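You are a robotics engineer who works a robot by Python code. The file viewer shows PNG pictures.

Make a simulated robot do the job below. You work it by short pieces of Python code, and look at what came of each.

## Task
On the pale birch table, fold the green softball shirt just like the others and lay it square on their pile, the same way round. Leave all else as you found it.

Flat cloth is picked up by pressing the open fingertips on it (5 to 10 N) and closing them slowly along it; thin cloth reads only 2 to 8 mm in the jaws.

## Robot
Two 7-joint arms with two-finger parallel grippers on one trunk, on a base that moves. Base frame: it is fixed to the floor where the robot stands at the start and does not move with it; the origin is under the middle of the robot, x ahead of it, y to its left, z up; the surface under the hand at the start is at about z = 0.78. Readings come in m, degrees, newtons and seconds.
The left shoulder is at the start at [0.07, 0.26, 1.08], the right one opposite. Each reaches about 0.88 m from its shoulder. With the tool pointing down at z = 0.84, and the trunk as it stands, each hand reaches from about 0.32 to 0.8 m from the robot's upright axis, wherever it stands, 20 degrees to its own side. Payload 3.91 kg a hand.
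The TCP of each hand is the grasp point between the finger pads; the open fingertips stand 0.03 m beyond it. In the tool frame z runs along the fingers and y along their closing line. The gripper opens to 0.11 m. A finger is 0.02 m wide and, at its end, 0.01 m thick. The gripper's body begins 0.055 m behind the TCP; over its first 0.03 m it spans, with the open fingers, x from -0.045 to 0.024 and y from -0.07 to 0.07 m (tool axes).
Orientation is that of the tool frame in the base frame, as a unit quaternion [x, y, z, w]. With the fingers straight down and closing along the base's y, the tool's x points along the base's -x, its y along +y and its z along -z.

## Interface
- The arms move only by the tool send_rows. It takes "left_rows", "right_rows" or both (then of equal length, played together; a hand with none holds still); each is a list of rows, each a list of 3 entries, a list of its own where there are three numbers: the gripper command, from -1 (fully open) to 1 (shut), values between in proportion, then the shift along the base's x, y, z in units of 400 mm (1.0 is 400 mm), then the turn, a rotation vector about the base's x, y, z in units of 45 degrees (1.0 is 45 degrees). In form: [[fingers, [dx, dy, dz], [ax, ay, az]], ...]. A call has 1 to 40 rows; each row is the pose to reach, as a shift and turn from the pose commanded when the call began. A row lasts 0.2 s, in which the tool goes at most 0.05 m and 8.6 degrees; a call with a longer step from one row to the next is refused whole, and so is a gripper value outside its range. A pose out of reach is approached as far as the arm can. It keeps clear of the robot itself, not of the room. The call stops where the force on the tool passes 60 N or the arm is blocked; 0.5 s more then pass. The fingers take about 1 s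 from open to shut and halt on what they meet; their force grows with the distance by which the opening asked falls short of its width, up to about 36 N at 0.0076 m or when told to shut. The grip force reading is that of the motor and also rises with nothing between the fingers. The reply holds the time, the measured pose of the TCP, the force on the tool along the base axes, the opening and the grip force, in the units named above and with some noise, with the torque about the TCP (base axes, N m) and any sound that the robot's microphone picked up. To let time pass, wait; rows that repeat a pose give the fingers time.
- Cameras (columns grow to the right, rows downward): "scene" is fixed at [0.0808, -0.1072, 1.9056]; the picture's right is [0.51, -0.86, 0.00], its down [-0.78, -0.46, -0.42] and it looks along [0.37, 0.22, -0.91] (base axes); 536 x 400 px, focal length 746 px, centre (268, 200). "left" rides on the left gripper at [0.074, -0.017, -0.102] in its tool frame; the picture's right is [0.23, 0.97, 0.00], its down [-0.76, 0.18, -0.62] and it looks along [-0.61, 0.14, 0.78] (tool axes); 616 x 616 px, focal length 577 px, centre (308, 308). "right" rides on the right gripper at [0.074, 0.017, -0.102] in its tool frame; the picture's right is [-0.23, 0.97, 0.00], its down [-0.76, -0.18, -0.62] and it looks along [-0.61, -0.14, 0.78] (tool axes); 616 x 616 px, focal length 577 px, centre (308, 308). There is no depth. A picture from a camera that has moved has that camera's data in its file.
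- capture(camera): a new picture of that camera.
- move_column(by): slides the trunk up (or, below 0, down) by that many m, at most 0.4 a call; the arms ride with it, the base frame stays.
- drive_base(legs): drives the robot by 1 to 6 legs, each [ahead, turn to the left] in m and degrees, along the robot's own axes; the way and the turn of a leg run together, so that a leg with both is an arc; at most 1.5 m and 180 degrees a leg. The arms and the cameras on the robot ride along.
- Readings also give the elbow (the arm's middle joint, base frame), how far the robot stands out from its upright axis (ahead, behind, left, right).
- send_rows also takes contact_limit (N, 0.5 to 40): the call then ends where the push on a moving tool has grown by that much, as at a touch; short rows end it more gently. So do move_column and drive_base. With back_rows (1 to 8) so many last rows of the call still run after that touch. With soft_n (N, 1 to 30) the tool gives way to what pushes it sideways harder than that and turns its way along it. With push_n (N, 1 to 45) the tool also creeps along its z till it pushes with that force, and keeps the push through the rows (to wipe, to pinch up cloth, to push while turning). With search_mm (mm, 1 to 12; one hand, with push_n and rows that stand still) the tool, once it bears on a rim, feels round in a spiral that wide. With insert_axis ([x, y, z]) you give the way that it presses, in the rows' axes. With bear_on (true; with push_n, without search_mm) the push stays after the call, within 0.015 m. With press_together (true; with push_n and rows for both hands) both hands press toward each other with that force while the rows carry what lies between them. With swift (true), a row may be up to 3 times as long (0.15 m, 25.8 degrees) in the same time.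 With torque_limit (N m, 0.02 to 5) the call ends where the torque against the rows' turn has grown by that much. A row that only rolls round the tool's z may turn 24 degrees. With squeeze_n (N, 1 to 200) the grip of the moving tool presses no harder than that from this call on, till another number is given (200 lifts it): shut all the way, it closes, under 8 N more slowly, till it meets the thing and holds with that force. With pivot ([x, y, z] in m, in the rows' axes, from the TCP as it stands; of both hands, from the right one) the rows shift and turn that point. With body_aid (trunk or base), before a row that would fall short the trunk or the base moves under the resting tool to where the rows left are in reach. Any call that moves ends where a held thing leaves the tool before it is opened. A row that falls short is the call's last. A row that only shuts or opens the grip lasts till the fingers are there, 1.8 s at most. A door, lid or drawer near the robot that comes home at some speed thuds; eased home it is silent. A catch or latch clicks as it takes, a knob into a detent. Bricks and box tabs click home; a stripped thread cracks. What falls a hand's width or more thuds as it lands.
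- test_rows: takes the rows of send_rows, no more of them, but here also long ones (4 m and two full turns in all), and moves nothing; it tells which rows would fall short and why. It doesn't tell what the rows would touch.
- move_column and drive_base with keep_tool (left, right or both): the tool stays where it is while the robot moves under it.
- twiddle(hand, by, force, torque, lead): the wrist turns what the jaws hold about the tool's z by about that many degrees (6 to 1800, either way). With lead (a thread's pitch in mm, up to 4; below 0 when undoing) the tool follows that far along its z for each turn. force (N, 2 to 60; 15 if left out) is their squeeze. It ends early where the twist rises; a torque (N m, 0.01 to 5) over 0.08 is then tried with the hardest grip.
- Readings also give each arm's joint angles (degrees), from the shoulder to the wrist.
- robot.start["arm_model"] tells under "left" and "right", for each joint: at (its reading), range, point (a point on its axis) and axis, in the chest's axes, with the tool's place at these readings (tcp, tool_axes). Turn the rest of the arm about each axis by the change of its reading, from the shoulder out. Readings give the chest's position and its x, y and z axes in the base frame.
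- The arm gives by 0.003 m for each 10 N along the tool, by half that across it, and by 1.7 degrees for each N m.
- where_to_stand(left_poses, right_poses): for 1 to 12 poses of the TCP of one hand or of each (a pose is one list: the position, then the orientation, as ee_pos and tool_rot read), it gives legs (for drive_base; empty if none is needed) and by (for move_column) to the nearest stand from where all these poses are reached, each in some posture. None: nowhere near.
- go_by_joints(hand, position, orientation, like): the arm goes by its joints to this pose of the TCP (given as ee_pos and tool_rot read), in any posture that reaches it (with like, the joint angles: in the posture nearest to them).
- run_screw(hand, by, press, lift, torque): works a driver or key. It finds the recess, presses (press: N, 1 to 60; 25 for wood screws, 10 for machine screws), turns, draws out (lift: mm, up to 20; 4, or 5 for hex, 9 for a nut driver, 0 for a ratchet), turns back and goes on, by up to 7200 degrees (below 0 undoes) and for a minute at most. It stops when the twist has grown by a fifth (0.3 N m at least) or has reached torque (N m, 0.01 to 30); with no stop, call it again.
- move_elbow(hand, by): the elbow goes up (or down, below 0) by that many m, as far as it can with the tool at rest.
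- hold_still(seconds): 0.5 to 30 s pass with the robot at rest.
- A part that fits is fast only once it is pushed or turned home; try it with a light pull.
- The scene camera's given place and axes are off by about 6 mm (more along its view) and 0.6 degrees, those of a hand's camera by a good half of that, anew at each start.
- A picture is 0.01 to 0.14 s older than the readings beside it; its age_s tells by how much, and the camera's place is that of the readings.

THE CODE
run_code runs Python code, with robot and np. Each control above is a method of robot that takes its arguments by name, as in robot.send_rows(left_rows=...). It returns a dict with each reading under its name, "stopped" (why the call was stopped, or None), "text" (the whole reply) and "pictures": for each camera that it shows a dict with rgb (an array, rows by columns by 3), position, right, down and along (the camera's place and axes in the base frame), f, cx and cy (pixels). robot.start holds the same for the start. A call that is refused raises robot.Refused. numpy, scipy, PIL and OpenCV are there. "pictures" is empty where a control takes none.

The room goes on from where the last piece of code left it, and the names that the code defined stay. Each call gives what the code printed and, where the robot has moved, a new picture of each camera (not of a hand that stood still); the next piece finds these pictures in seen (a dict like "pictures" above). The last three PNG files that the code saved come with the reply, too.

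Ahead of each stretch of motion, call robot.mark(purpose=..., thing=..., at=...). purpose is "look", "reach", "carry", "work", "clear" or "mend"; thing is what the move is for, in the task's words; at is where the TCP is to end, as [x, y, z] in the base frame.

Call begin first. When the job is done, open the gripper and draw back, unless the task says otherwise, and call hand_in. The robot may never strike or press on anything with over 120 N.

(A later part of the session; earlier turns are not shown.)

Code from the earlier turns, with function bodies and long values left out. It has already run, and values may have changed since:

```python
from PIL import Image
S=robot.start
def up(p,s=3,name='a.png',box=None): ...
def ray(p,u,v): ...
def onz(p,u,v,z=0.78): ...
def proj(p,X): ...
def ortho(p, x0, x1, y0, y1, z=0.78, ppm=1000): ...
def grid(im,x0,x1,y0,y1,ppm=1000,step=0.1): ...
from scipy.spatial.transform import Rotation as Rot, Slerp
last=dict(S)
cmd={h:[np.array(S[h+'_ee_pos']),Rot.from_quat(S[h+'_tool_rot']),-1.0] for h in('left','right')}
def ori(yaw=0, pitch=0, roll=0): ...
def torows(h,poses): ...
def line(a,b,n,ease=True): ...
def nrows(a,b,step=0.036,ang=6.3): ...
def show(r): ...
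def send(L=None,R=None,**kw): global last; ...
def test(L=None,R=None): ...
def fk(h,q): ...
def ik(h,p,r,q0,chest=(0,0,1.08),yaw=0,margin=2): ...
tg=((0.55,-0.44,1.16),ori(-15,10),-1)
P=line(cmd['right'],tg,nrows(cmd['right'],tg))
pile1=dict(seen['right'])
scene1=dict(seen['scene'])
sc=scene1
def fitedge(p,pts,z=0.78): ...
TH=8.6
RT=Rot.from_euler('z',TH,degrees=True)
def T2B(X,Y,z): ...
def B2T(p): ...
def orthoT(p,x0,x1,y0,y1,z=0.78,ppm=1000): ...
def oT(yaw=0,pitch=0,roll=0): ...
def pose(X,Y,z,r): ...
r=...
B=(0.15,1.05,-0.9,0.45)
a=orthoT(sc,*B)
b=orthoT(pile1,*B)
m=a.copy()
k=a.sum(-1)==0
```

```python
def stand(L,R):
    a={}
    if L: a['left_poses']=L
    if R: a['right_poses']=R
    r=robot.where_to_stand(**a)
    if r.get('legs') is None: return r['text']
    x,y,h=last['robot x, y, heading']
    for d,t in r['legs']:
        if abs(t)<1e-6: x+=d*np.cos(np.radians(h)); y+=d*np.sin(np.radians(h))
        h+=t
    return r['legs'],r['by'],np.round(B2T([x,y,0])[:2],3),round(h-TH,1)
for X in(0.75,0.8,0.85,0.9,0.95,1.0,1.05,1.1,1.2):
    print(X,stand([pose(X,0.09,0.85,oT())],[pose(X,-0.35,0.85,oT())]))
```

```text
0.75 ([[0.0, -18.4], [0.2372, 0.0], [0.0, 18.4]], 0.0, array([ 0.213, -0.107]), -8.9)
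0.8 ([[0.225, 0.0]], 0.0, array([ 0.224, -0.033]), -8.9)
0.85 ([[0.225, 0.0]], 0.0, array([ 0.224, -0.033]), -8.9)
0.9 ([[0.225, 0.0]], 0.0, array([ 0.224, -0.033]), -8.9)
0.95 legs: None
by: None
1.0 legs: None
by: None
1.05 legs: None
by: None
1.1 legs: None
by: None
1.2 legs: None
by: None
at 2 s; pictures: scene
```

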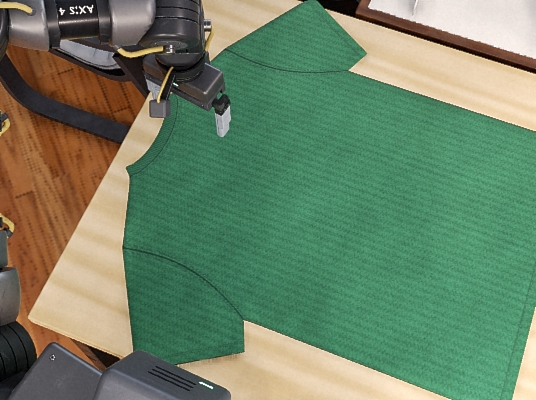

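```python
def TP(X,Y,z,yaw=0,pitch=0,roll=0,g=-1): return (T2B(X,Y,z),oT(yaw,pitch,roll),g)
def G(w): return 1-2*w/0.11
def go(h,tg,n=None): return line(cmd[h],tg,n or nrows(cmd[h],tg))
for yaw in(0,-30):
  for pitch in(0,-15,15):
    tg=TP(0.262,0.125,0.815,yaw,pitch)
    print('L',yaw,pitch,test(L=go('left',tg)), np.round(ik('left',tg[0],tg[1],last['left_joint angles'])[0]))
for pitch in(0,15):
    tg=TP(0.365,-0.34,0.815,0,pitch)
    print('R',pitch,test(R=go('right',tg)), np.round(ik('right',tg[0],tg[1],S['right_joint angles'])[0]))
```

```text
L 0 0 left hand would fall short: row 4, 5, 6, 7, 8, 9, 10, 11 (row 4: joint 5, 7 at its end (1 is at the shoulder); short by 0.007 m and 0.0 degrees; the last pose is in reach with the trunk moved by 0.15 m; with body_aid the robot looks for a place from which the rows are in reach) [ 109.   38. -145.  142.  -33.  -14.  170.]
L 0 -15 left hand would fall short: row 5, 6, 7, 8, 9, 10, 11 (row 5: joint 7 at its end (1 is at the shoulder); short by 0.035 m and 2.0 degrees; the last pose is in reach with the trunk moved by 0.1 m; with body_aid the robot looks for a place from which the rows are in reach) [ 76.  46. -86. 131. -82.  13. 170.]
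L 0 15 left hand would fall short: row 4, 5, 6, 7, 8, 9, 10, 11 (row 4: joint 5, 7 at its end (1 is at the shoulder); short by 0.018 m and 1.0 degrees; the last pose is in reach with the trunk moved by 0.15 m; with body_aid the robot looks for a place from which the rows are in reach) [ 101.   35. -145.  142.  -29.  -36.  170.]
L -30 0 left hand would fall short: row 6, 7, 8, 9, 10, 11 (row 6: joint 7 at its end (1 is at the shoulder); short by 0.038 m and 2.0 degrees; the last pose is in reach with the trunk moved by 0.15 m; with body_aid the robot looks for a place from which the rows are in reach) [ 119.   12. -145.  142.  -30.   -6.  170.]
L -30 -15 left hand would fall short: row 6, 7, 8, 9, 10, 11 (row 6: joint 7 at its end (1 is at the shoulder); short by 0.018 m and 1.0 degrees; the last pose is in reach with the trunk moved by 0.1 m; with body_aid the robot looks for a place from which the rows are in reach) [ 121.   12. -145.  142.  -31.    6.  170.]
L -30 15 left hand would fall short: row 5, 6, 7, 8, 9, 10, 11 (row 5: joint 3, 7 at its end (1 is at the shoulder); short by 0.01 m and 1.0 degrees; the last pose is in reach with the trunk moved by 0.2 m; with body_aid the robot looks for a place from which the rows are in reach) [ 115.   12. -145.  142.  -29.  -21.  170.]
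R 0 every row is in reach [ 111.   41. -122.  130.  -66.    1.  166.]
R 15 every row is in reach [ 122.   37. -142.  140.  -49.  -20.  170.]
at 2 s; pictures: scene
```

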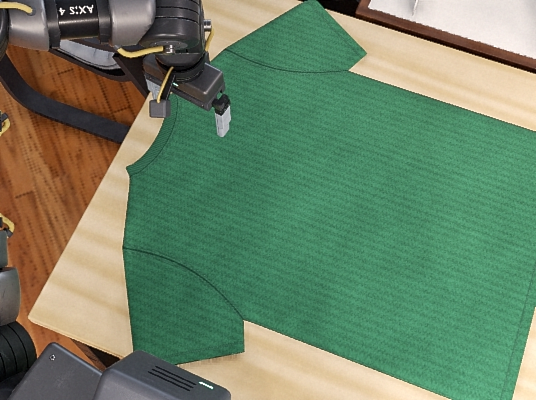

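```python
def camof(h,p,r):
    c=S['pictures'][h]; R0=Rot.from_quat(S[h+'_tool_rot']); p0=np.array(S[h+'_ee_pos'])
    q=dict(c); D=r*R0.inv()
    q['position']=np.array(p)+D.apply(c['position']-p0)
    for k in('right','down','along'): q[k]=D.apply(c[k])
    return q
PC=[(0.61,-0.51),(0.57,-0.575),(0.57,-0.72),(0.61,-0.79),(0.94,-0.79),(0.94,-0.51)]
for a in [(0.50,-0.43,0.93,-40,30),(0.47,-0.40,0.93,-40,30),(0.47,-0.40,0.92,-35,35),(0.45,-0.40,0.93,-35,30),(0.45,-0.38,0.93,-30,32)]:
    tg=TP(*a); c=camof('right',tg[0],tg[1])
    print(a,np.round(B2T(c['position']),3),[np.round(proj(c,T2B(x,y,0.82))).tolist() for x,y in PC],np.round(proj(c,T2B(0.61,-0.51,0.78))),test(R=go('right',tg)))
```

```text
(0.5, -0.43, 0.93, -40, 30) [ 0.423 -0.343  0.982] [[354.0, 189.0], [219.0, 229.0], [115.0, 321.0], [130.0, 356.0], [397.0, 384.0], [635.0, 297.0]] [343. 126.] right hand would fall short: row 5, 6, 7 (row 5: joint 5, 7 at its end (1 is at the shoulder); short by 0.027 m and 3.0 degrees; another posture of the arm reaches the last pose; with body_aid the robot looks for a place from which the rows are in reach)
(0.47, -0.4, 0.93, -40, 30) [ 0.393 -0.313  0.982] [[357.0, 230.0], [237.0, 263.0], [138.0, 340.0], [148.0, 369.0], [396.0, 393.0], [616.0, 315.0]] [347. 172.] right hand would fall short: row 5, 6, 7, 8 (row 5: joint 5, 7 at its end (1 is at the shoulder); short by 0.026 m and 3.0 degrees; another posture of the arm reaches the last pose; with body_aid the robot looks for a place from which the rows are in reach)
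(0.47, -0.4, 0.92, -35, 35) [ 0.383 -0.318  0.961] [[326.0, 220.0], [201.0, 248.0], [92.0, 319.0], [101.0, 346.0], [348.0, 364.0], [563.0, 296.0]] [317. 158.] right hand would fall short: row 5, 6, 7, 8 (row 5: joint 5, 7 at its end (1 is at the shoulder); short by 0.022 m and 2.0 degrees; another posture of the arm reaches the last pose; with body_aid the robot looks for a place from which the rows are in reach)
(0.45, -0.4, 0.93, -35, 30) [ 0.366 -0.32   0.982] [[353.0, 244.0], [234.0, 271.0], [123.0, 342.0], [127.0, 372.0], [364.0, 400.0], [577.0, 331.0]] [344. 188.] right hand would fall short: row 5, 6, 7, 8 (row 5: joint 5, 7 at its end (1 is at the shoulder); short by 0.02 m and 2.0 degrees; another posture of the arm reaches the last pose; with body_aid the robot looks for a place from which the rows are in reach)
(0.45, -0.38, 0.93, -30, 32) [ 0.358 -0.307  0.978] [[298.0, 249.0], [181.0, 270.0], [67.0, 335.0], [70.0, 364.0], [308.0, 392.0], [509.0, 331.0]] [291. 193.] right hand would fall short: row 5, 6, 7, 8 (row 5: joint 5, 7 at its end (1 is at the shoulder); short by 0.021 m and 2.0 degrees; another posture of the arm reaches the last pose; with body_aid the robot looks for a place from which the rows are in reach)
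at 2 s; pictures: scene
```

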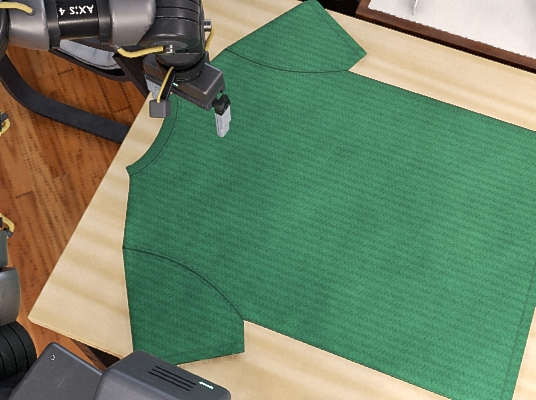

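```python
def chk(h,poses,q0,base=(0,0,0),cz=1.08,verbose=False):
    q=np.array(q0,float); worst=0; Q=[]
    for p,r,g in poses:
        q,e,a=ik(h,p,r,q,(base[0],base[1],cz),base[2]); worst=max(worst,e); Q.append(q)
    Q=np.array(Q)
    return round(worst,1),np.round(Q.min(0)).astype(int).tolist(),np.round(Q.max(0)).astype(int).tolist(),Q[-1]
def chain(start,wps,step=0.036,ang=6.3):
    out=[];a=start
    for b in wps:
        out+=line(a,b,nrows(a,b,step,ang),ease=False); a=b
    return out
for bx,dz in[(0,0.15),(0,0.2),(0,0.25),(-0.1,0),(-0.1,0.1),(-0.13,0.05)]:
    sh=np.array([bx,0,dz])
    L=chain((cmd['left'][0]+sh,cmd['left'][1],-1),[TP(0.262,0.125,0.815),TP(0.35,0.125,0.94),TP(0.46,0.125,0.98),TP(0.58,0.125,0.93),TP(0.65,0.125,0.82,0,-15)])
    R=chain((cmd['right'][0]+sh,cmd['right'][1],-1),[TP(0.47,-0.47,0.93,-22,28),TP(0.365,-0.34,0.815),TP(0.46,-0.34,0.89),TP(0.55,-0.34,0.82,0,-15)])
    print(bx,dz,'L',chk('left',L,last['left_joint angles'],(bx,0,0),1.08+dz)[:3],'R',chk('right',R,last['right_joint angles'],(bx,0,0),1.08+dz)[:3])
for a in [(0.47,-0.47,0.93,-22,28),(0.48,-0.48,0.92,-20,30),(0.5,-0.46,0.92,-25,30)]:
    tg=TP(*a); c=camof('right',tg[0],tg[1])
    print(a,np.round(B2T(c['position']),3),[np.round(proj(c,T2B(x,y,0.82))).tolist() for x,y in PC],np.round(proj(c,T2B(0.61,-0.51,0.78))),test(R=go('right',tg)))
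```

```text
0 0.15 L (np.float64(70.3), [37, 0, -145, 31, -82, -45, 137], [121, 46, -76, 141, -27, 51, 170]) R (np.float64(0.0), [91, 7, -145, 55, -79, -27, 135], [149, 49, -137, 119, -44, 40, 163])
0 0.2 L (np.float64(69.0), [33, -2, -145, 24, -82, -48, 132], [121, 44, -78, 128, -58, 51, 170]) R (np.float64(0.0), [83, 5, -145, 44, -79, -30, 131], [149, 49, -138, 115, -39, 41, 162])
0 0.25 L (np.float64(54.7), [31, -2, -145, 22, -82, -53, 135], [120, 43, -79, 124, -52, 48, 170]) R (np.float64(3.6), [71, -1, -145, 22, -79, -33, 120], [149, 49, -139, 113, -32, 45, 161])
-0.1 0 L (np.float64(85.7), [84, -2, -145, 31, -82, 3, 133], [122, 40, -89, 124, -66, 58, 170]) R (np.float64(30.6), [97, 1, -145, 32, -78, -1, 110], [148, 40, -135, 108, -53, 54, 157])
-0.1 0.1 L (np.float64(62.2), [64, -2, -145, 26, -82, -18, 136], [121, 39, -85, 121, -59, 54, 170]) R (np.float64(33.7), [87, 0, -145, 27, -78, -10, 115], [148, 42, -137, 102, -45, 51, 157])
-0.13 0.05 L (np.float64(64.3), [77, -2, -145, 27, -82, -6, 136], [121, 37, -89, 118, -60, 55, 170]) R (np.float64(47.0), [92, 1, -145, 28, -78, -2, 113], [148, 39, -137, 98, -48, 52, 154])
(0.47, -0.47, 0.93, -22, 28) [ 0.372 -0.412  0.986] [[370.0, 208.0], [224.0, 224.0], [51.0, 310.0], [41.0, 353.0], [293.0, 415.0], [528.0, 352.0]] [359. 147.] every row is in reach
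(0.48, -0.48, 0.92, -20, 30) [ 0.378 -0.425  0.972] [[370.0, 200.0], [214.0, 215.0], [26.0, 301.0], [15.0, 346.0], [277.0, 406.0], [518.0, 345.0]] [358. 134.] every row is in reach
(0.5, -0.46, 0.92, -25, 30) [ 0.403 -0.396  0.972] [[336.0, 194.0], [179.0, 216.0], [16.0, 309.0], [18.0, 351.0], [294.0, 403.0], [534.0, 335.0]] [326. 126.] every row is in reach
at 2 s; pictures: scene
```

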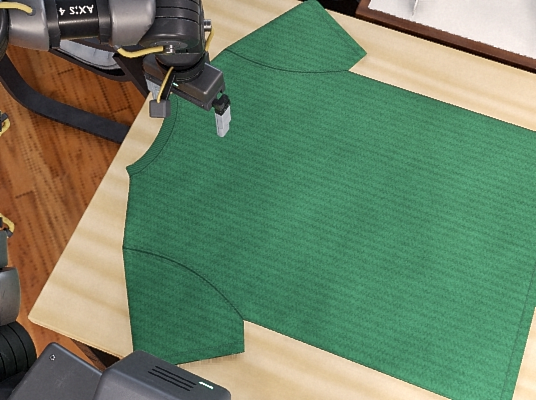

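```python
def chk2(h,start,wps,q0,base=(0,0,0),cz=1.08):
    q=np.array(q0,float); a=start; out=[]
    for b in wps:
        w=0
        for p,r,g in line(a,b,nrows(a,b,0.045,8),ease=False):
            q,e,an=ik(h,p,r,q,(base[0],base[1],cz),base[2]); w=max(w,e)
        out.append((int(round(w)),np.round(q).astype(int).tolist())); a=b
    return out
for bx,dz in[(0,0.15),(-0.1,0.1)]:
  for yaw in(0,30,-30,-60,90,-90):
    sh=np.array([bx,0,dz])
    o=chk2('left',(cmd['left'][0]+sh,cmd['left'][1],-1),[TP(0.262,0.125,0.815,yaw),TP(0.35,0.125,0.94,yaw),TP(0.46,0.125,0.98,yaw),TP(0.58,0.125,0.93,yaw),TP(0.65,0.125,0.82,yaw)],last['left_joint angles'],(bx,0,0),1.08+dz)
    print(bx,dz,yaw,o)
```

```text
0 0.15 0 [(67, [37, 42, -76, 132, -82, -42, 170]), (70, [112, 37, -145, 138, -34, -13, 170]), (70, [96, 34, -97, 112, -82, 8, 170]), (23, [92, 26, -101, 90, -80, 2, 162]), (0, [83, 16, -110, 58, -68, 5, 143])]
0 0.15 30 [(95, [48, 27, -127, 142, 82, -113, 83]), (84, [52, 33, -114, 142, 82, -113, 71]), (81, [57, 37, -106, 142, 82, -113, 64]), (84, [30, -3, -5, 93, 0, -113, 44]), (42, [37, -2, -3, 71, 0, -108, 43])]
0 0.15 -30 [(27, [88, 13, -145, 138, -39, -38, 170]), (27, [119, 15, -145, 140, -34, -10, 170]), (11, [110, 27, -117, 124, -66, 6, 163]), (0, [104, 22, -123, 94, -62, 11, 139]), (0, [90, 13, -130, 63, -53, 17, 125])]
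0 0.15 -60 [(0, [88, -1, -141, 141, -54, -39, 169]), (7, [121, 6, -145, 142, -33, -12, 152]), (0, [126, 14, -145, 125, -36, 8, 135]), (0, [113, 14, -145, 96, -40, 18, 118]), (0, [95, 9, -145, 67, -39, 23, 105])]
0 0.15 90 [(139, [48, 27, -127, 142, 82, -113, 143]), (84, [52, 33, -114, 142, 82, -113, 131]), (81, [57, 37, -106, 142, 82, -113, 124]), (84, [30, -3, -5, 93, 0, -113, 104]), (42, [37, -2, -3, 71, 0, -108, 103])]
0 0.15 -90 [(0, [87, 0, -141, 141, -55, -39, 139]), (7, [121, 6, -145, 142, -33, -12, 122]), (0, [126, 14, -145, 125, -36, 8, 105]), (0, [113, 14, -145, 96, -40, 18, 88]), (0, [95, 9, -145, 67, -39, 23, 75])]
-0.1 0.1 0 [(62, [64, 38, -85, 121, -82, -18, 170]), (62, [97, 32, -97, 111, -82, 10, 170]), (35, [106, 25, -103, 98, -82, 13, 170]), (0, [101, 13, -116, 58, -75, 21, 144]), (12, [86, -3, -145, 22, -55, 46, 141])]
-0.1 0.1 30 [(107, [30, 42, -49, 119, -82, -34, 170]), (118, [96, 32, -100, 90, -82, 18, 170]), (97, [107, 18, -113, 70, -82, 28, 170]), (44, [98, 13, -108, 54, -81, 15, 170]), (12, [85, -3, -145, 20, -56, 47, 170])]
-0.1 0.1 -30 [(14, [79, 26, -101, 130, -82, -17, 170]), (11, [100, 28, -98, 125, -82, 5, 166]), (0, [106, 25, -103, 98, -82, 13, 141]), (0, [101, 13, -116, 58, -75, 21, 114]), (12, [86, -3, -145, 22, -55, 46, 111])]
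-0.1 0.1 -60 [(0, [95, 16, -125, 133, -61, -18, 149]), (0, [113, 24, -118, 126, -63, 7, 137]), (0, [116, 22, -122, 101, -65, 20, 115]), (0, [107, 10, -133, 64, -60, 32, 95]), (12, [86, -3, -145, 22, -55, 46, 81])]
-0.1 0.1 90 [(154, [51, 32, -116, 142, 82, -113, 133]), (85, [58, 35, -108, 142, 82, -113, 127]), (120, [33, -4, -7, 99, 0, -113, 107]), (106, [55, -4, -3, 60, 0, -113, 103]), (13, [60, -3, -2, 34, 0, -94, 102])]
-0.1 0.1 -90 [(0, [96, 16, -126, 133, -60, -18, 119]), (0, [114, 24, -119, 126, -62, 7, 107]), (0, [117, 22, -123, 101, -64, 20, 86]), (0, [107, 10, -134, 64, -59, 32, 65]), (12, [86, -3, -145, 22, -55, 46, 51])]
at 2 s; pictures: none, as the robot has not moved
```

```python
for bx,dz in[(0,0.1),(0,0.15),(0,0.2),(-0.1,0.0),(-0.08,0.1)]:
  for yaw in(-150,):
    sh=np.array([bx,0,dz])
    o=chk2('left',(cmd['left'][0]+sh,cmd['left'][1],-1),[TP(0.40,0.17,0.97,-90),TP(0.262,0.115,0.86,yaw),TP(0.262,0.115,0.812,yaw),TP(0.35,0.115,0.93,yaw),TP(0.46,0.115,0.97,yaw),TP(0.58,0.115,0.92,yaw),TP(0.65,0.115,0.82,yaw)],last['left_joint angles'],(bx,0,0),1.08+dz)
    print(bx,dz,yaw,o)
```

```text
0 0.1 -150 [(0, [121, 33, -120, 141, -63, 7, 112]), (39, [112, -11, -145, 142, -31, -19, 76]), (29, [100, -8, -145, 142, -40, -31, 78]), (21, [130, 4, -145, 142, -28, -4, 63]), (0, [133, 13, -145, 125, -34, 14, 47]), (0, [119, 13, -145, 98, -40, 22, 29]), (0, [101, 9, -145, 72, -40, 25, 17])]
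0 0.15 -150 [(0, [113, 31, -123, 139, -62, -2, 110]), (18, [100, -8, -145, 142, -40, -31, 78]), (5, [90, -5, -145, 140, -47, -39, 78]), (1, [118, 4, -144, 141, -34, -14, 64]), (0, [125, 12, -145, 124, -35, 7, 46]), (0, [112, 13, -145, 95, -39, 18, 29]), (0, [94, 8, -145, 66, -39, 23, 16])]
0 0.2 -150 [(0, [106, 30, -126, 136, -60, -9, 108]), (0, [81, 4, -132, 140, -67, -37, 80]), (0, [75, 7, -133, 132, -64, -41, 69]), (0, [96, 16, -124, 137, -63, -18, 63]), (0, [104, 24, -121, 120, -62, -1, 41]), (0, [97, 19, -126, 89, -57, 8, 18]), (0, [84, 9, -134, 55, -48, 18, 4])]
-0.1 0.0 -150 [(0, [132, 30, -121, 116, -67, 28, 91]), (0, [125, 14, -126, 142, -48, 3, 67]), (0, [117, 11, -129, 140, -48, -5, 66]), (0, [133, 20, -127, 125, -51, 22, 49]), (0, [133, 15, -134, 100, -54, 36, 28]), (0, [119, 5, -145, 67, -51, 46, 12]), (9, [96, -3, -145, 26, -63, 51, -11])]
-0.08 0.1 -150 [(0, [120, 30, -124, 123, -62, 13, 96]), (0, [103, 12, -124, 140, -60, -15, 69]), (0, [95, 12, -127, 135, -59, -21, 64]), (0, [113, 21, -120, 129, -60, 4, 51]), (0, [117, 21, -123, 105, -62, 18, 30]), (0, [108, 11, -133, 71, -57, 28, 10]), (2, [86, -4, -145, 22, -56, 46, -8])]
at 2 s; pictures: none, as the robot has not moved
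```

```python
def sync(r=None):
    r=r or last
    for h in('left','right'):
        cmd[h][0]=np.array(r[h+'_ee_pos']); cmd[h][1]=Rot.from_quat(r[h+'_tool_rot'])
def cap(c):
    return dict(robot.capture(camera=c)['pictures'][c])
robot.mark(purpose='reach',thing='near sleeve and hem of the green softball shirt',at=T2B(0.262,0.115,0.81).round(3).tolist())
last=robot.move_column(by=0.2); show(last); sync()
pile2=cap('right'); left2=cap('left')
a=TP(0.42,0.17,1.0,-80); b=TP(0.49,-0.46,0.93,-24,28)
n=max(nrows(cmd['left'],a),nrows(cmd['right'],b))
L=go('left',a,n); R=go('right',b,n)
t=test(L,R); print(n,t)
if t.startswith('every'):
    r=send(L,R); show(r)
```

```text
left [0.5504 0.3131 1.1278] [ 0.     1.    -0.001 -0.002] F [0.1, -0.2, 0.2] w 0.11 gf 0.0 J [122.4, 34.2, -124.7, 96.0, -72.2, 24.8, 147.6] elb [0.356, 0.452, 1.44]
right [ 0.5503 -0.4401  1.3595] [ 0.129  0.988 -0.013  0.087] F [0.0, -0.4, -0.1] w 0.11 gf 0.0 J [149.9, 29.5, -146.5, 72.7, -82.2, 44.8, 128.8] elb [0.261, -0.432, 1.559]
stopped None t 5.4 base [0.0015, 0.0022, -0.3] chest [0.0006, -0.0001, 1.28]
13 every row is in reach
left [0.3887 0.2309 1.001 ] [ 0.582  0.813 -0.001  0.003] F [0.1, 0.0, 0.1] w 0.11 gf 0.0 J [110.4, 31.7, -124.2, 134.4, -61.4, -3.2, 115.4] elb [0.39, 0.437, 1.38]
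right [ 0.5529 -0.3816  0.9302] [ 0.131  0.962 -0.03   0.238] F [-0.2, 0.0, 0.0] w 0.11 gf 0.1 J [93.6, 50.5, -120.0, 108.1, -52.8, -32.0, 157.6] elb [0.332, -0.535, 1.281]
stopped None t 8.6 base [0.0015, 0.0022, -0.3] chest [-0.0, -0.0, 1.2799]
at 9 s; pictures: scene, right, left
```

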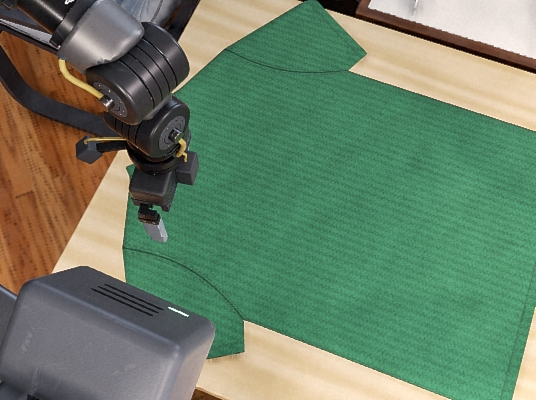

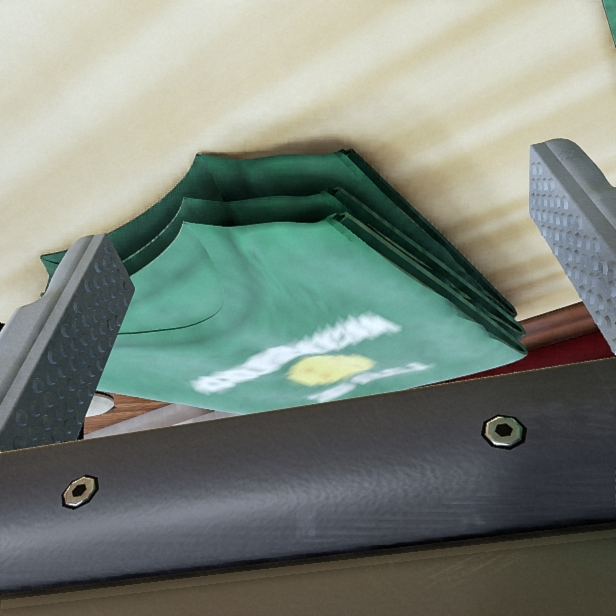

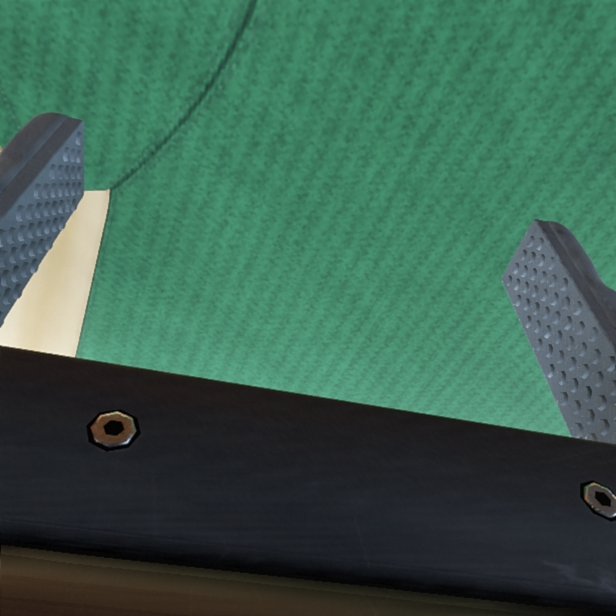

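```python
pile3=dict(seen['right']); left3=dict(seen['left'])
up(pile3,5,'p3a.png',(260,130,550,390))
up(pile3,5,'p3b.png',(20,130,310,400))
up(pile2,3.5,'p2.png',(140,0,580,340))
```

```text
at 9 s; pictures: p3a.png, p3b.png, p2.png
```

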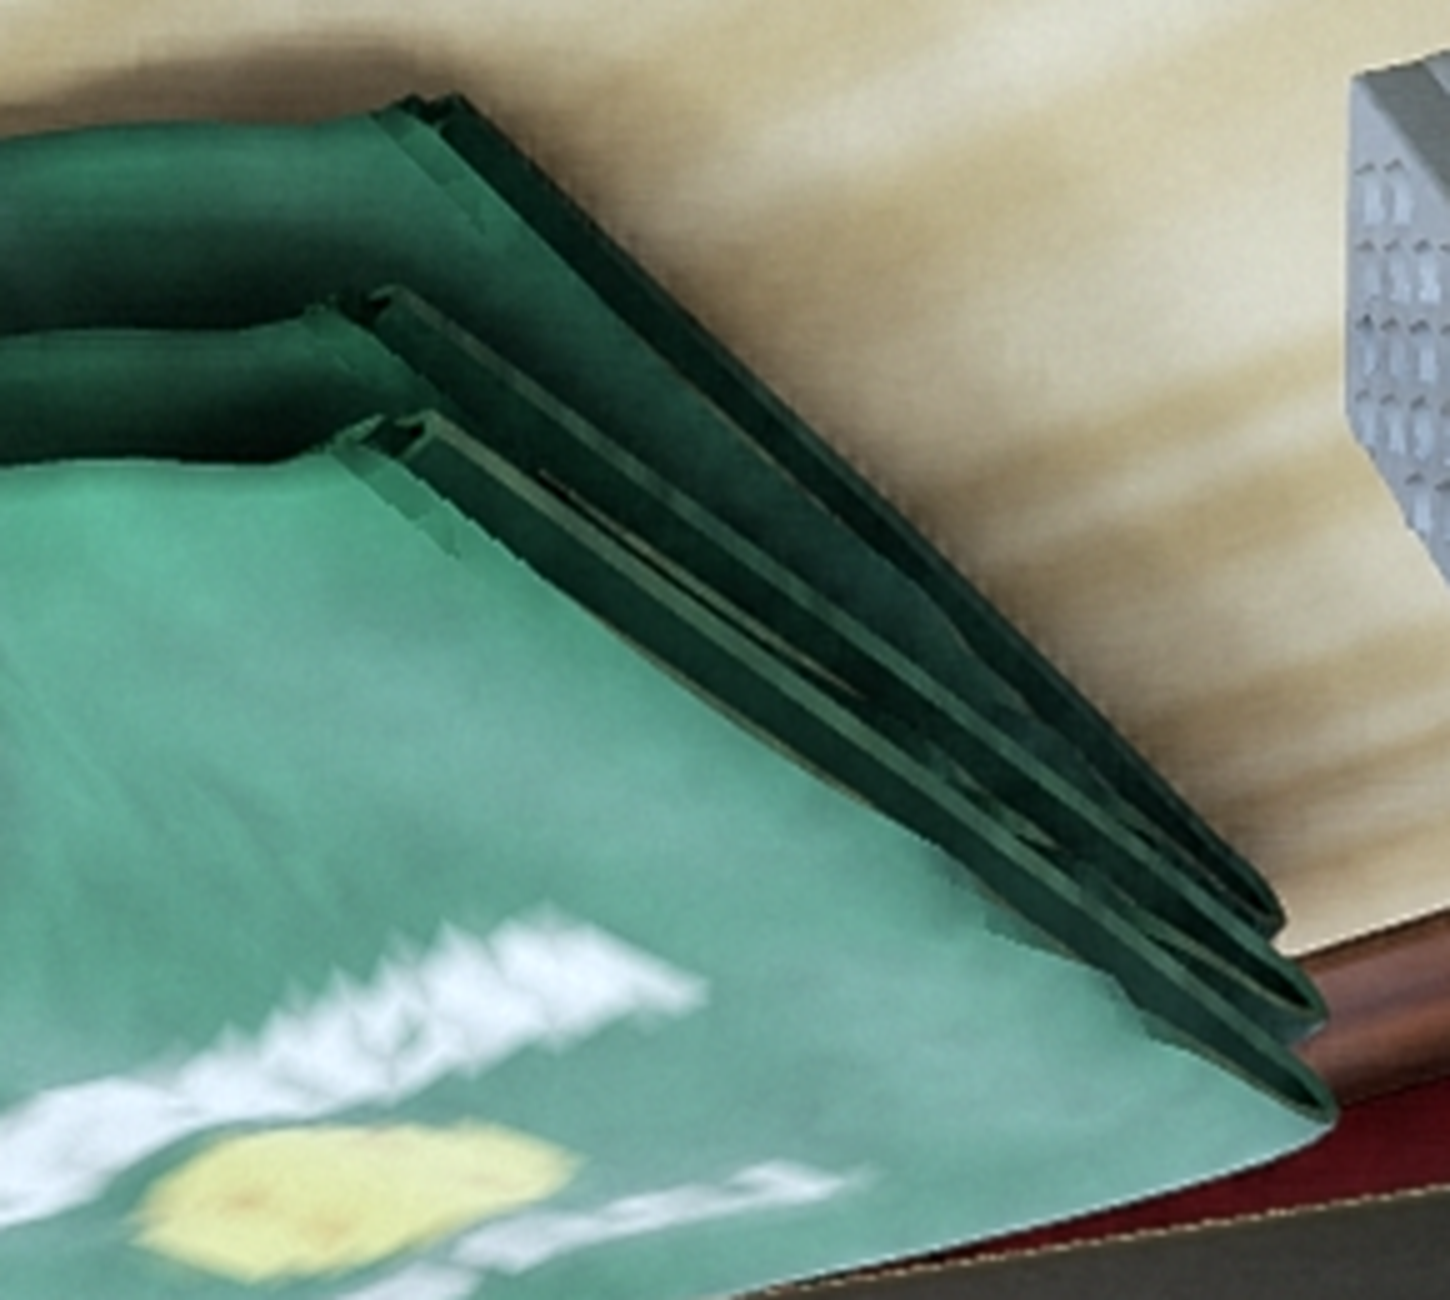

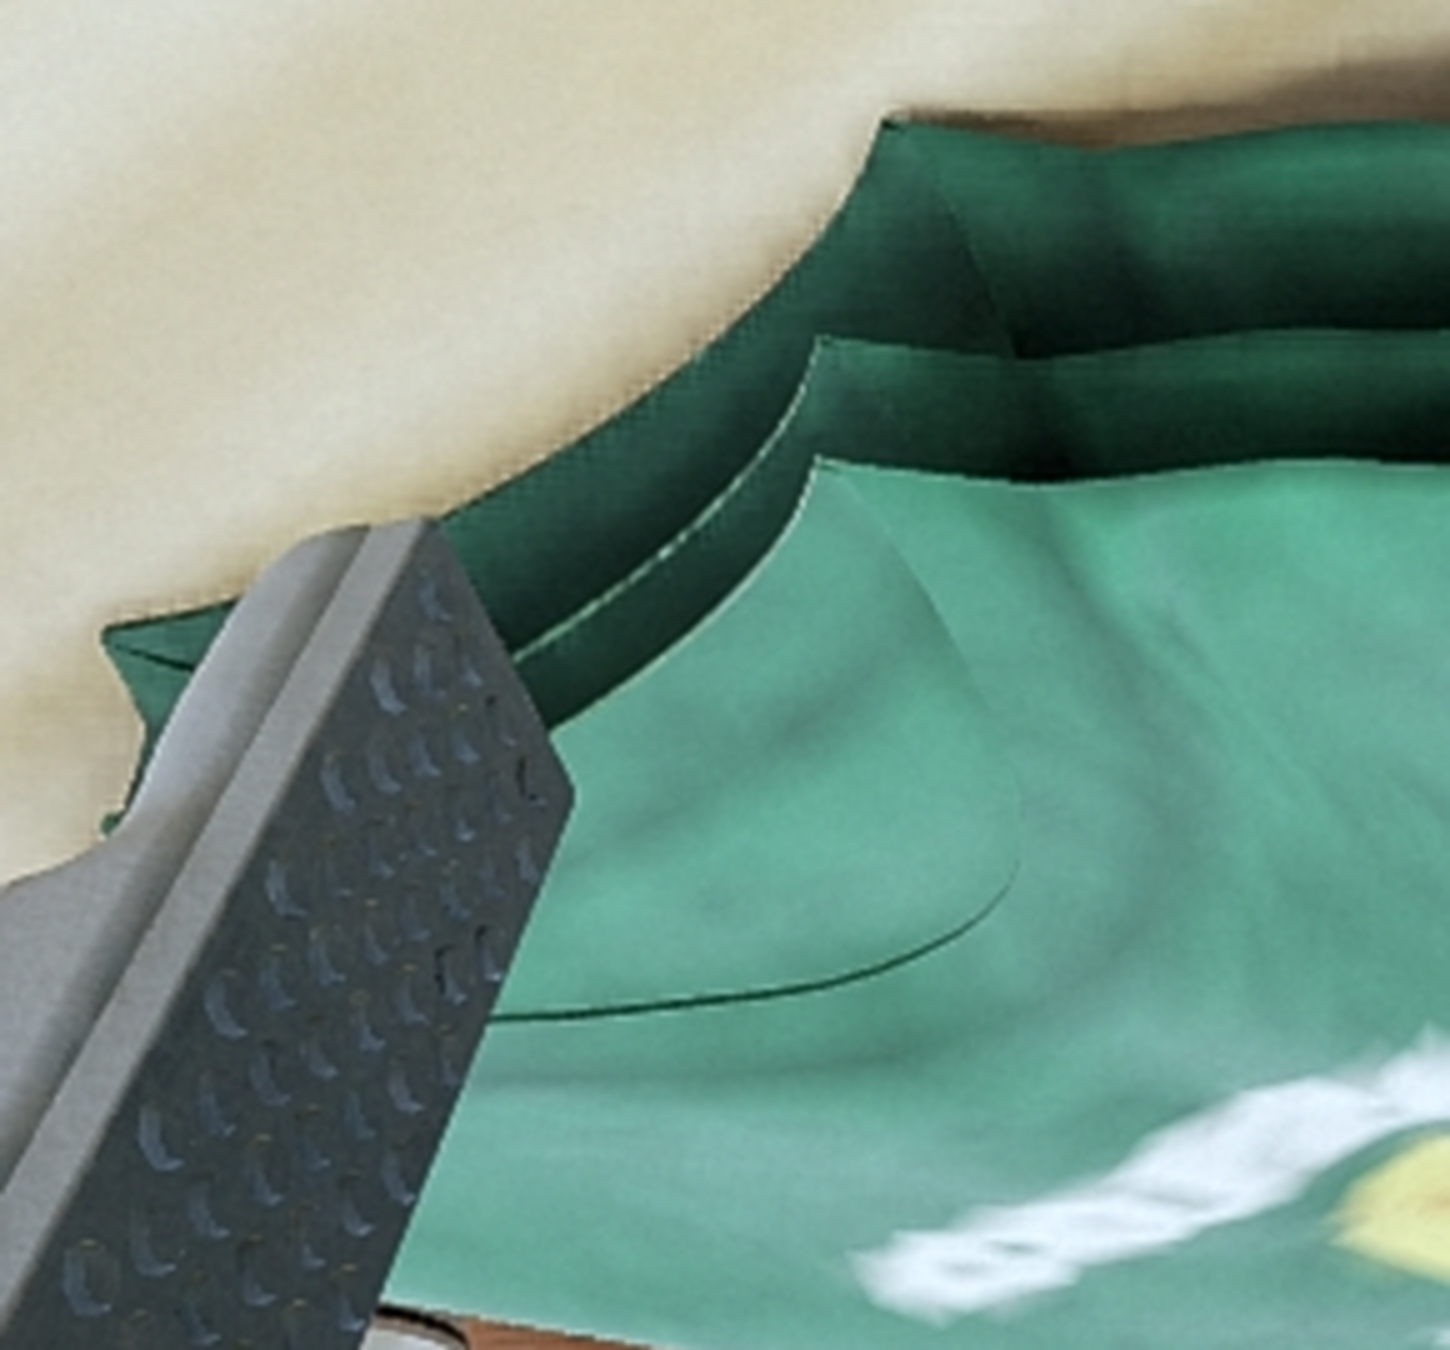

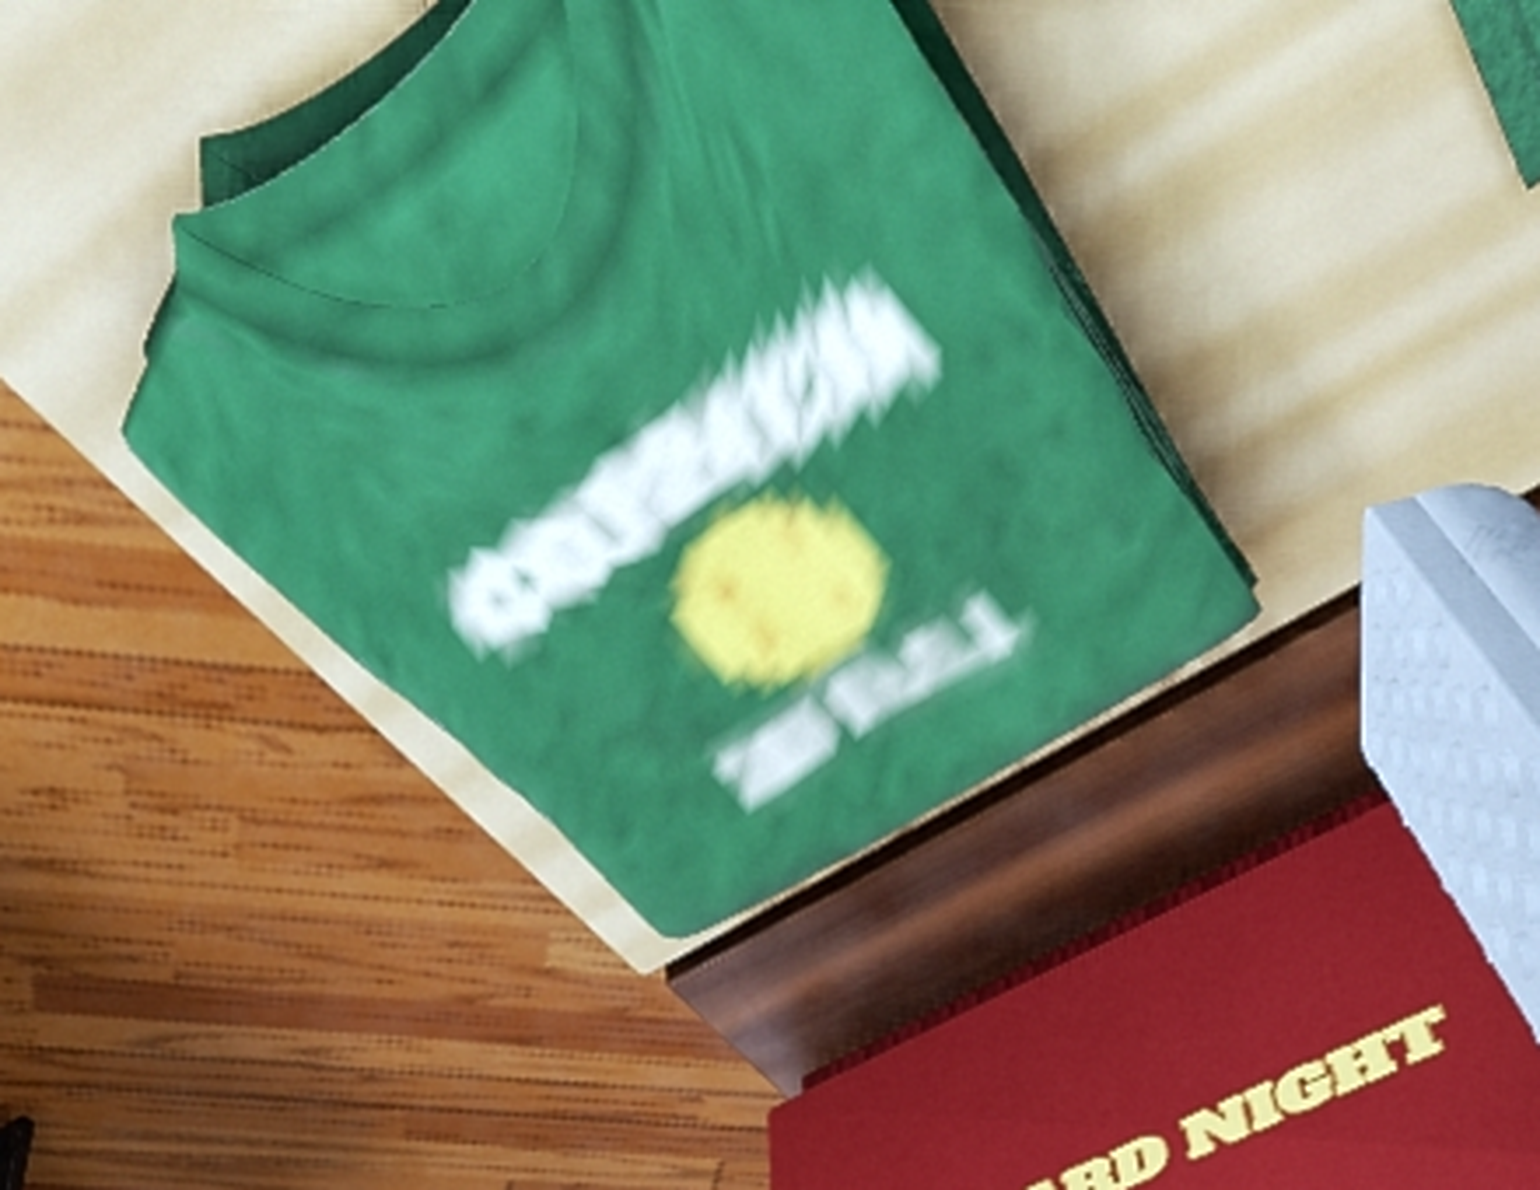

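```python
def tri(obs):
    A=np.zeros((3,3));b=np.zeros(3)
    for p,uv in obs:
        d=ray(p,*uv); d/=np.linalg.norm(d); M=np.eye(3)-np.outer(d,d); A+=M; b+=M@p['position']
    X=np.linalg.solve(A,b); return np.round(B2T(X),4),[np.round(proj(p,X)-uv,1).tolist() for p,uv in obs]
f1=lambda x,y:(pile1,(120+x/3.2,10+y/3.2)); f2=lambda x,y:(pile2,(140+x/3.5,y/3.5))
f3a=lambda x,y:(pile3,(260+x/5,130+y/5)); f3b=lambda x,y:(pile3,(20+x/5,130+y/5))
print('top collar L',tri([f1(562,168),f3b(818,458)]))
print('top collar R',tri([f1(148,505),f2(175,215)]))
print('bot collar L',tri([f1(593,78),f3b(885,120)]))
print('bot collar R',tri([f1(182,402),f2(200,138),f3b(103,632)]))
print('top shoulder L',tri([f1(872,150),f3a(335,448)]))
print('top shoulder R',tri([f1(95,725),f2(123,435)]))
print('top far L',tri([f1(1366,880),f2(1260,610),f3a(1338,1120)]))
print('top far R',tri([f1(700,1180),f2(668,938)]))
print('ball',tri([f1(836,866),f2(778,592),f3a(352,1200)]))
print('text R',tri([f1(1028,652),f2(940,362),f3a(708,992)]))
print('bot far L',tri([f1(1360,838),f2(1256,578),f3a(1282,920)]))
print('bot shoulder L',tri([f1(897,66),f3a(440,97)]))
print('table corner',tri([f1(680,1175),f2(648,973)]))
B=(0.5,1.0,-0.88,-0.42)
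Image.fromarray(grid(orthoT(pile1,*B,z=0.828,ppm=2000),*B,ppm=2000,step=0.05)).save('o1.png')
```

```text
top collar L (array([ 0.5693, -0.5801,  0.8198]), [[-0.1, -0.0], [0.1, 0.0]])
top collar R (array([ 0.5758, -0.7264,  0.8185]), [[0.5, 0.2], [-0.3, -0.2]])
bot collar L (array([ 0.5711, -0.5706,  0.7811]), [[-0.1, -0.0], [0.1, 0.0]])
bot collar R (array([ 0.5731, -0.7171,  0.7806]), [[-0.0, 0.5], [-0.0, -0.4], [0.1, -0.1]])
top shoulder L (array([ 0.605 , -0.5178,  0.8314]), [[0.3, 0.0], [-0.4, -0.0]])
top shoulder R (array([ 0.6167, -0.791 ,  0.8266]), [[0.5, 0.2], [-0.4, -0.2]])
top far L (array([ 0.9203, -0.5105,  0.832 ]), [[0.9, 0.4], [0.0, -0.3], [-0.9, -0.2]])
top far R (array([ 0.9227, -0.7803,  0.8319]), [[0.9, -0.1], [-0.7, 0.0]])
ball (array([ 0.8029, -0.6471,  0.8323]), [[-0.2, 0.9], [0.0, -0.6], [0.3, -0.3]])
text R (array([ 0.7581, -0.5558,  0.8356]), [[0.1, 0.5], [0.1, -0.4], [-0.2, -0.2]])
bot far L (array([ 0.9471, -0.5115,  0.7854]), [[-2.9, -2.9], [-0.7, 1.9], [4.5, 1.1]])
bot shoulder L (array([ 0.6122, -0.5059,  0.7901]), [[3.2, 0.0], [-4.7, -0.1]])
table corner (array([ 0.985 , -0.8296,  0.7745]), [[0.1, -0.0], [-0.1, -0.0]])
at 9 s; pictures: o1.png
```

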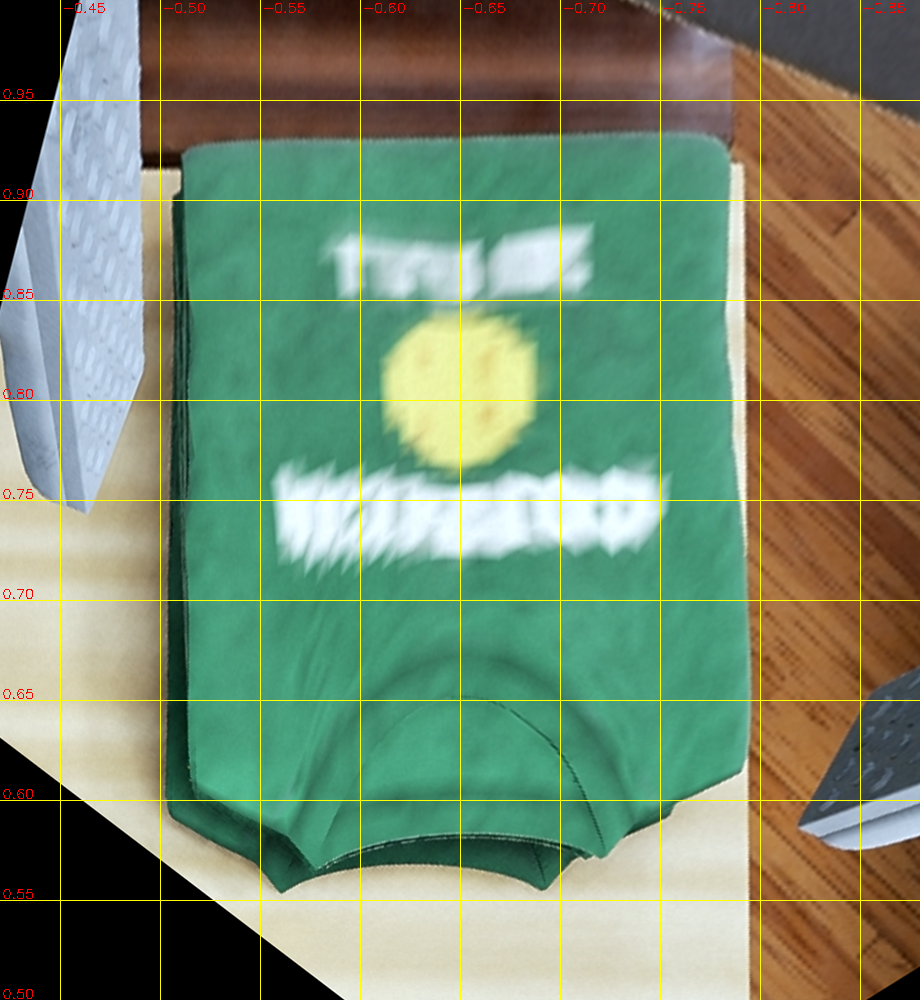

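```python
def spline(start,wps,n,ease=True):
    # smooth path through waypoints; n rows
    from scipy.interpolate import PchipInterpolator as PI
    W=[start]+list(wps); P=np.array([w[0] for w in W])
    d=[max(np.linalg.norm(P[i+1]-P[i])/0.04,np.degrees((W[i+1][1]*W[i][1].inv()).magnitude())/7,1e-3) for i in range(len(W)-1)]
    s=np.r_[0,np.cumsum(d)]; s/=s[-1]
    f=PI(s,P) if len(W)>2 else (lambda t:P[0]*(1-t)+P[1]*t)
    sl=Slerp(s,Rot.concatenate([w[1] for w in W])); gs=[w[2] for w in W]; out=[]
    for i in range(1,n+1):
        t=i/n
        if ease: t=0.6*t+0.4*(0.5-0.5*np.cos(np.pi*t))
        t=min(t,1.0)
        out.append((np.array(f(t)),sl(t),float(np.interp(t,s,gs))))
    return out
def need(start,wps,step=0.037,ang=6.6):
    W=[start]+list(wps)
    return int(np.ceil(sum(max(np.linalg.norm(np.array(W[i+1][0])-W[i][0])/step,np.degrees((W[i+1][1]*W[i][1].inv()).magnitude())/ang) for i in range(len(W)-1))))
def plan(Lw=None,Rw=None,n=None,step=0.037,ang=6.6):
    n=n or max(2,max(need(cmd[h],w,step,ang) for h,w in(('left',Lw),('right',Rw)) if w))
    return (spline(cmd['left'],Lw,n) if Lw else None),(spline(cmd['right'],Rw,n) if Rw else None)
def move(Lw=None,Rw=None,n=None,step=0.037,ang=6.6,force=False,**kw):
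    L,R=plan(Lw,Rw,n,step,ang); t=test(L,R)
    if not t.startswith('every') and not force:
        print('NOT MOVED',t); return None
    r=send(L,R,**kw); show(r); return r
g5=G(0.05)
robot.mark(purpose='reach',thing='near sleeve and hem of the green softball shirt',at=T2B(0.268,0.11,0.81).round(3).tolist())
r=move([TP(0.268,0.11,0.875,-149,g=g5)],[TP(0.37,-0.34,0.875,0,g=g5)])
```

```text
left [0.2484 0.1483 0.8758] [ 0.941  0.337 -0.001 -0.001] F [0.2, 0.0, 0.0] w 0.0499 gf 0.1 J [84.2, 3.3, -129.7, 141.4, -67.1, -34.2, 82.5] elb [0.445, 0.258, 1.222]
right [ 0.4157 -0.2809  0.8757] [-0.075  0.997  0.     0.001] F [0.2, -0.2, 0.2] w 0.0495 gf 0.1 J [88.6, 39.8, -121.1, 117.3, -61.3, -15.2, 155.4] elb [0.377, -0.482, 1.256]
stopped None t 11.2 base [0.0015, 0.0022, -0.3] chest [0.0003, -0.0001, 1.2797]
at 11 s; pictures: scene, right, left
```

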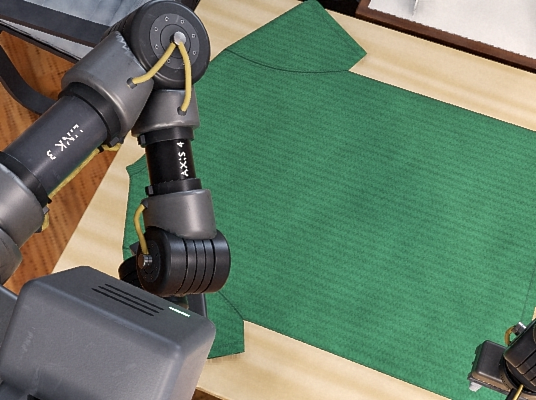

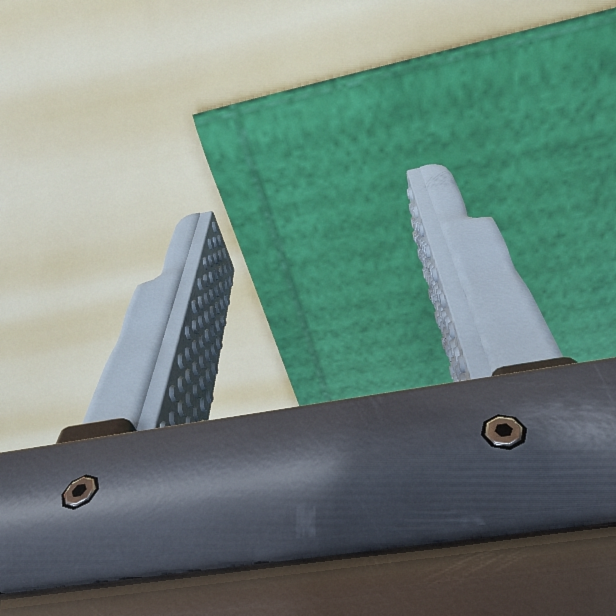

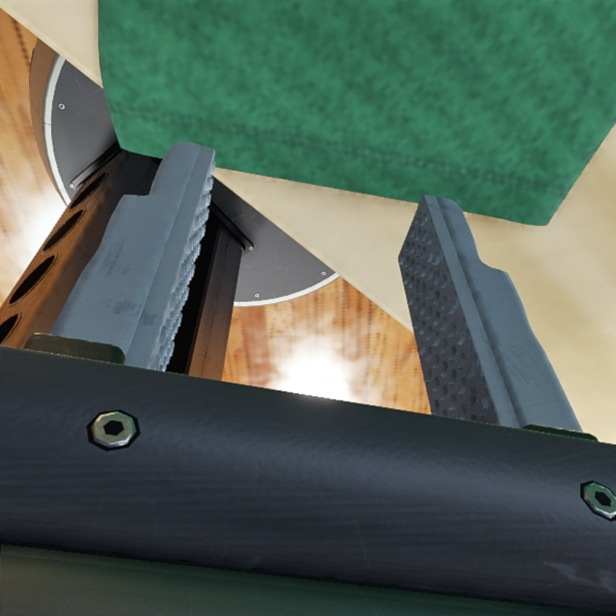

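```python
l4=dict(seen['left']); r4=dict(seen['right'])
for z in(0.78,0.785):
    print('sleeve',[np.round(B2T(onz(l4,*uv,z)),4) for uv in[(120,150),(548,225),(0,5),(410,330)]])
    print('hem',[np.round(B2T(onz(r4,*uv,z)),4) for uv in[(193,115),(300,404),(615,8)]])
for z in(0.1,0.2,0.3,0.35,0.4):
    print(z,'rim',[np.round(onz(l4,*uv,z)[:2],3) for uv in[(50,90),(45,130),(62,195),(240,305),(290,298),(335,278)]],'col',[np.round(onz(l4,*uv,z)[:2],3) for uv in[(118,148),(75,185),(243,248),(215,205)]])
up(l4,3,'l4.png',(0,20,400,420))
```

```text
sleeve [array([0.2139, 0.1525, 0.78  ]), array([0.304 , 0.0147, 0.78  ]), array([0.2287, 0.2049, 0.78  ]), array([0.2313, 0.0115, 0.78  ])]
hem [array([ 0.3567, -0.3779,  0.78  ]), array([ 0.5087, -0.3767,  0.78  ]), array([ 0.3548, -0.2388,  0.78  ])]
sleeve [array([0.2167, 0.1528, 0.785 ]), array([0.3045, 0.0184, 0.785 ]), array([0.231 , 0.2038, 0.785 ]), array([0.2336, 0.0153, 0.785 ])]
hem [array([ 0.3551, -0.3765,  0.785 ]), array([ 0.5033, -0.3754,  0.785 ]), array([ 0.3533, -0.2409,  0.785 ])]
0.1 rim [array([-0.186,  0.219]), array([-0.244,  0.185]), array([-0.315,  0.098]), array([-0.234, -0.262]), array([-0.146, -0.307]), array([-0.05 , -0.321])] col [array([-0.176,  0.096]), array([-0.283,  0.096]), array([-0.143, -0.167]), array([-0.123, -0.073])]
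0.2 rim [array([-0.132,  0.218]), array([-0.182,  0.188]), array([-0.245,  0.11 ]), array([-0.174, -0.208]), array([-0.096, -0.248]), array([-0.011, -0.261])] col [array([-0.122,  0.109]), array([-0.217,  0.109]), array([-0.093, -0.124]), array([-0.075, -0.041])]
0.3 rim [array([-0.077,  0.216]), array([-0.121,  0.19 ]), array([-0.176,  0.123]), array([-0.114, -0.154]), array([-0.046, -0.189]), array([ 0.029, -0.2  ])] col [array([-0.069,  0.122]), array([-0.151,  0.122]), array([-0.043, -0.081]), array([-0.028, -0.009])]
0.35 rim [array([-0.049,  0.216]), array([-0.09 ,  0.192]), array([-0.141,  0.129]), array([-0.083, -0.127]), array([-0.021, -0.16 ]), array([ 0.048, -0.17 ])] col [array([-0.042,  0.128]), array([-0.118,  0.128]), array([-0.018, -0.06 ]), array([-0.004,  0.008])]
0.4 rim [array([-0.022,  0.215]), array([-0.06 ,  0.193]), array([-0.107,  0.136]), array([-0.053, -0.101]), array([ 0.004, -0.131]), array([ 0.068, -0.14 ])] col [array([-0.015,  0.135]), array([-0.085,  0.135]), array([ 0.007, -0.038]), array([0.02 , 0.024])]
at 11 s; pictures: l4.png
```

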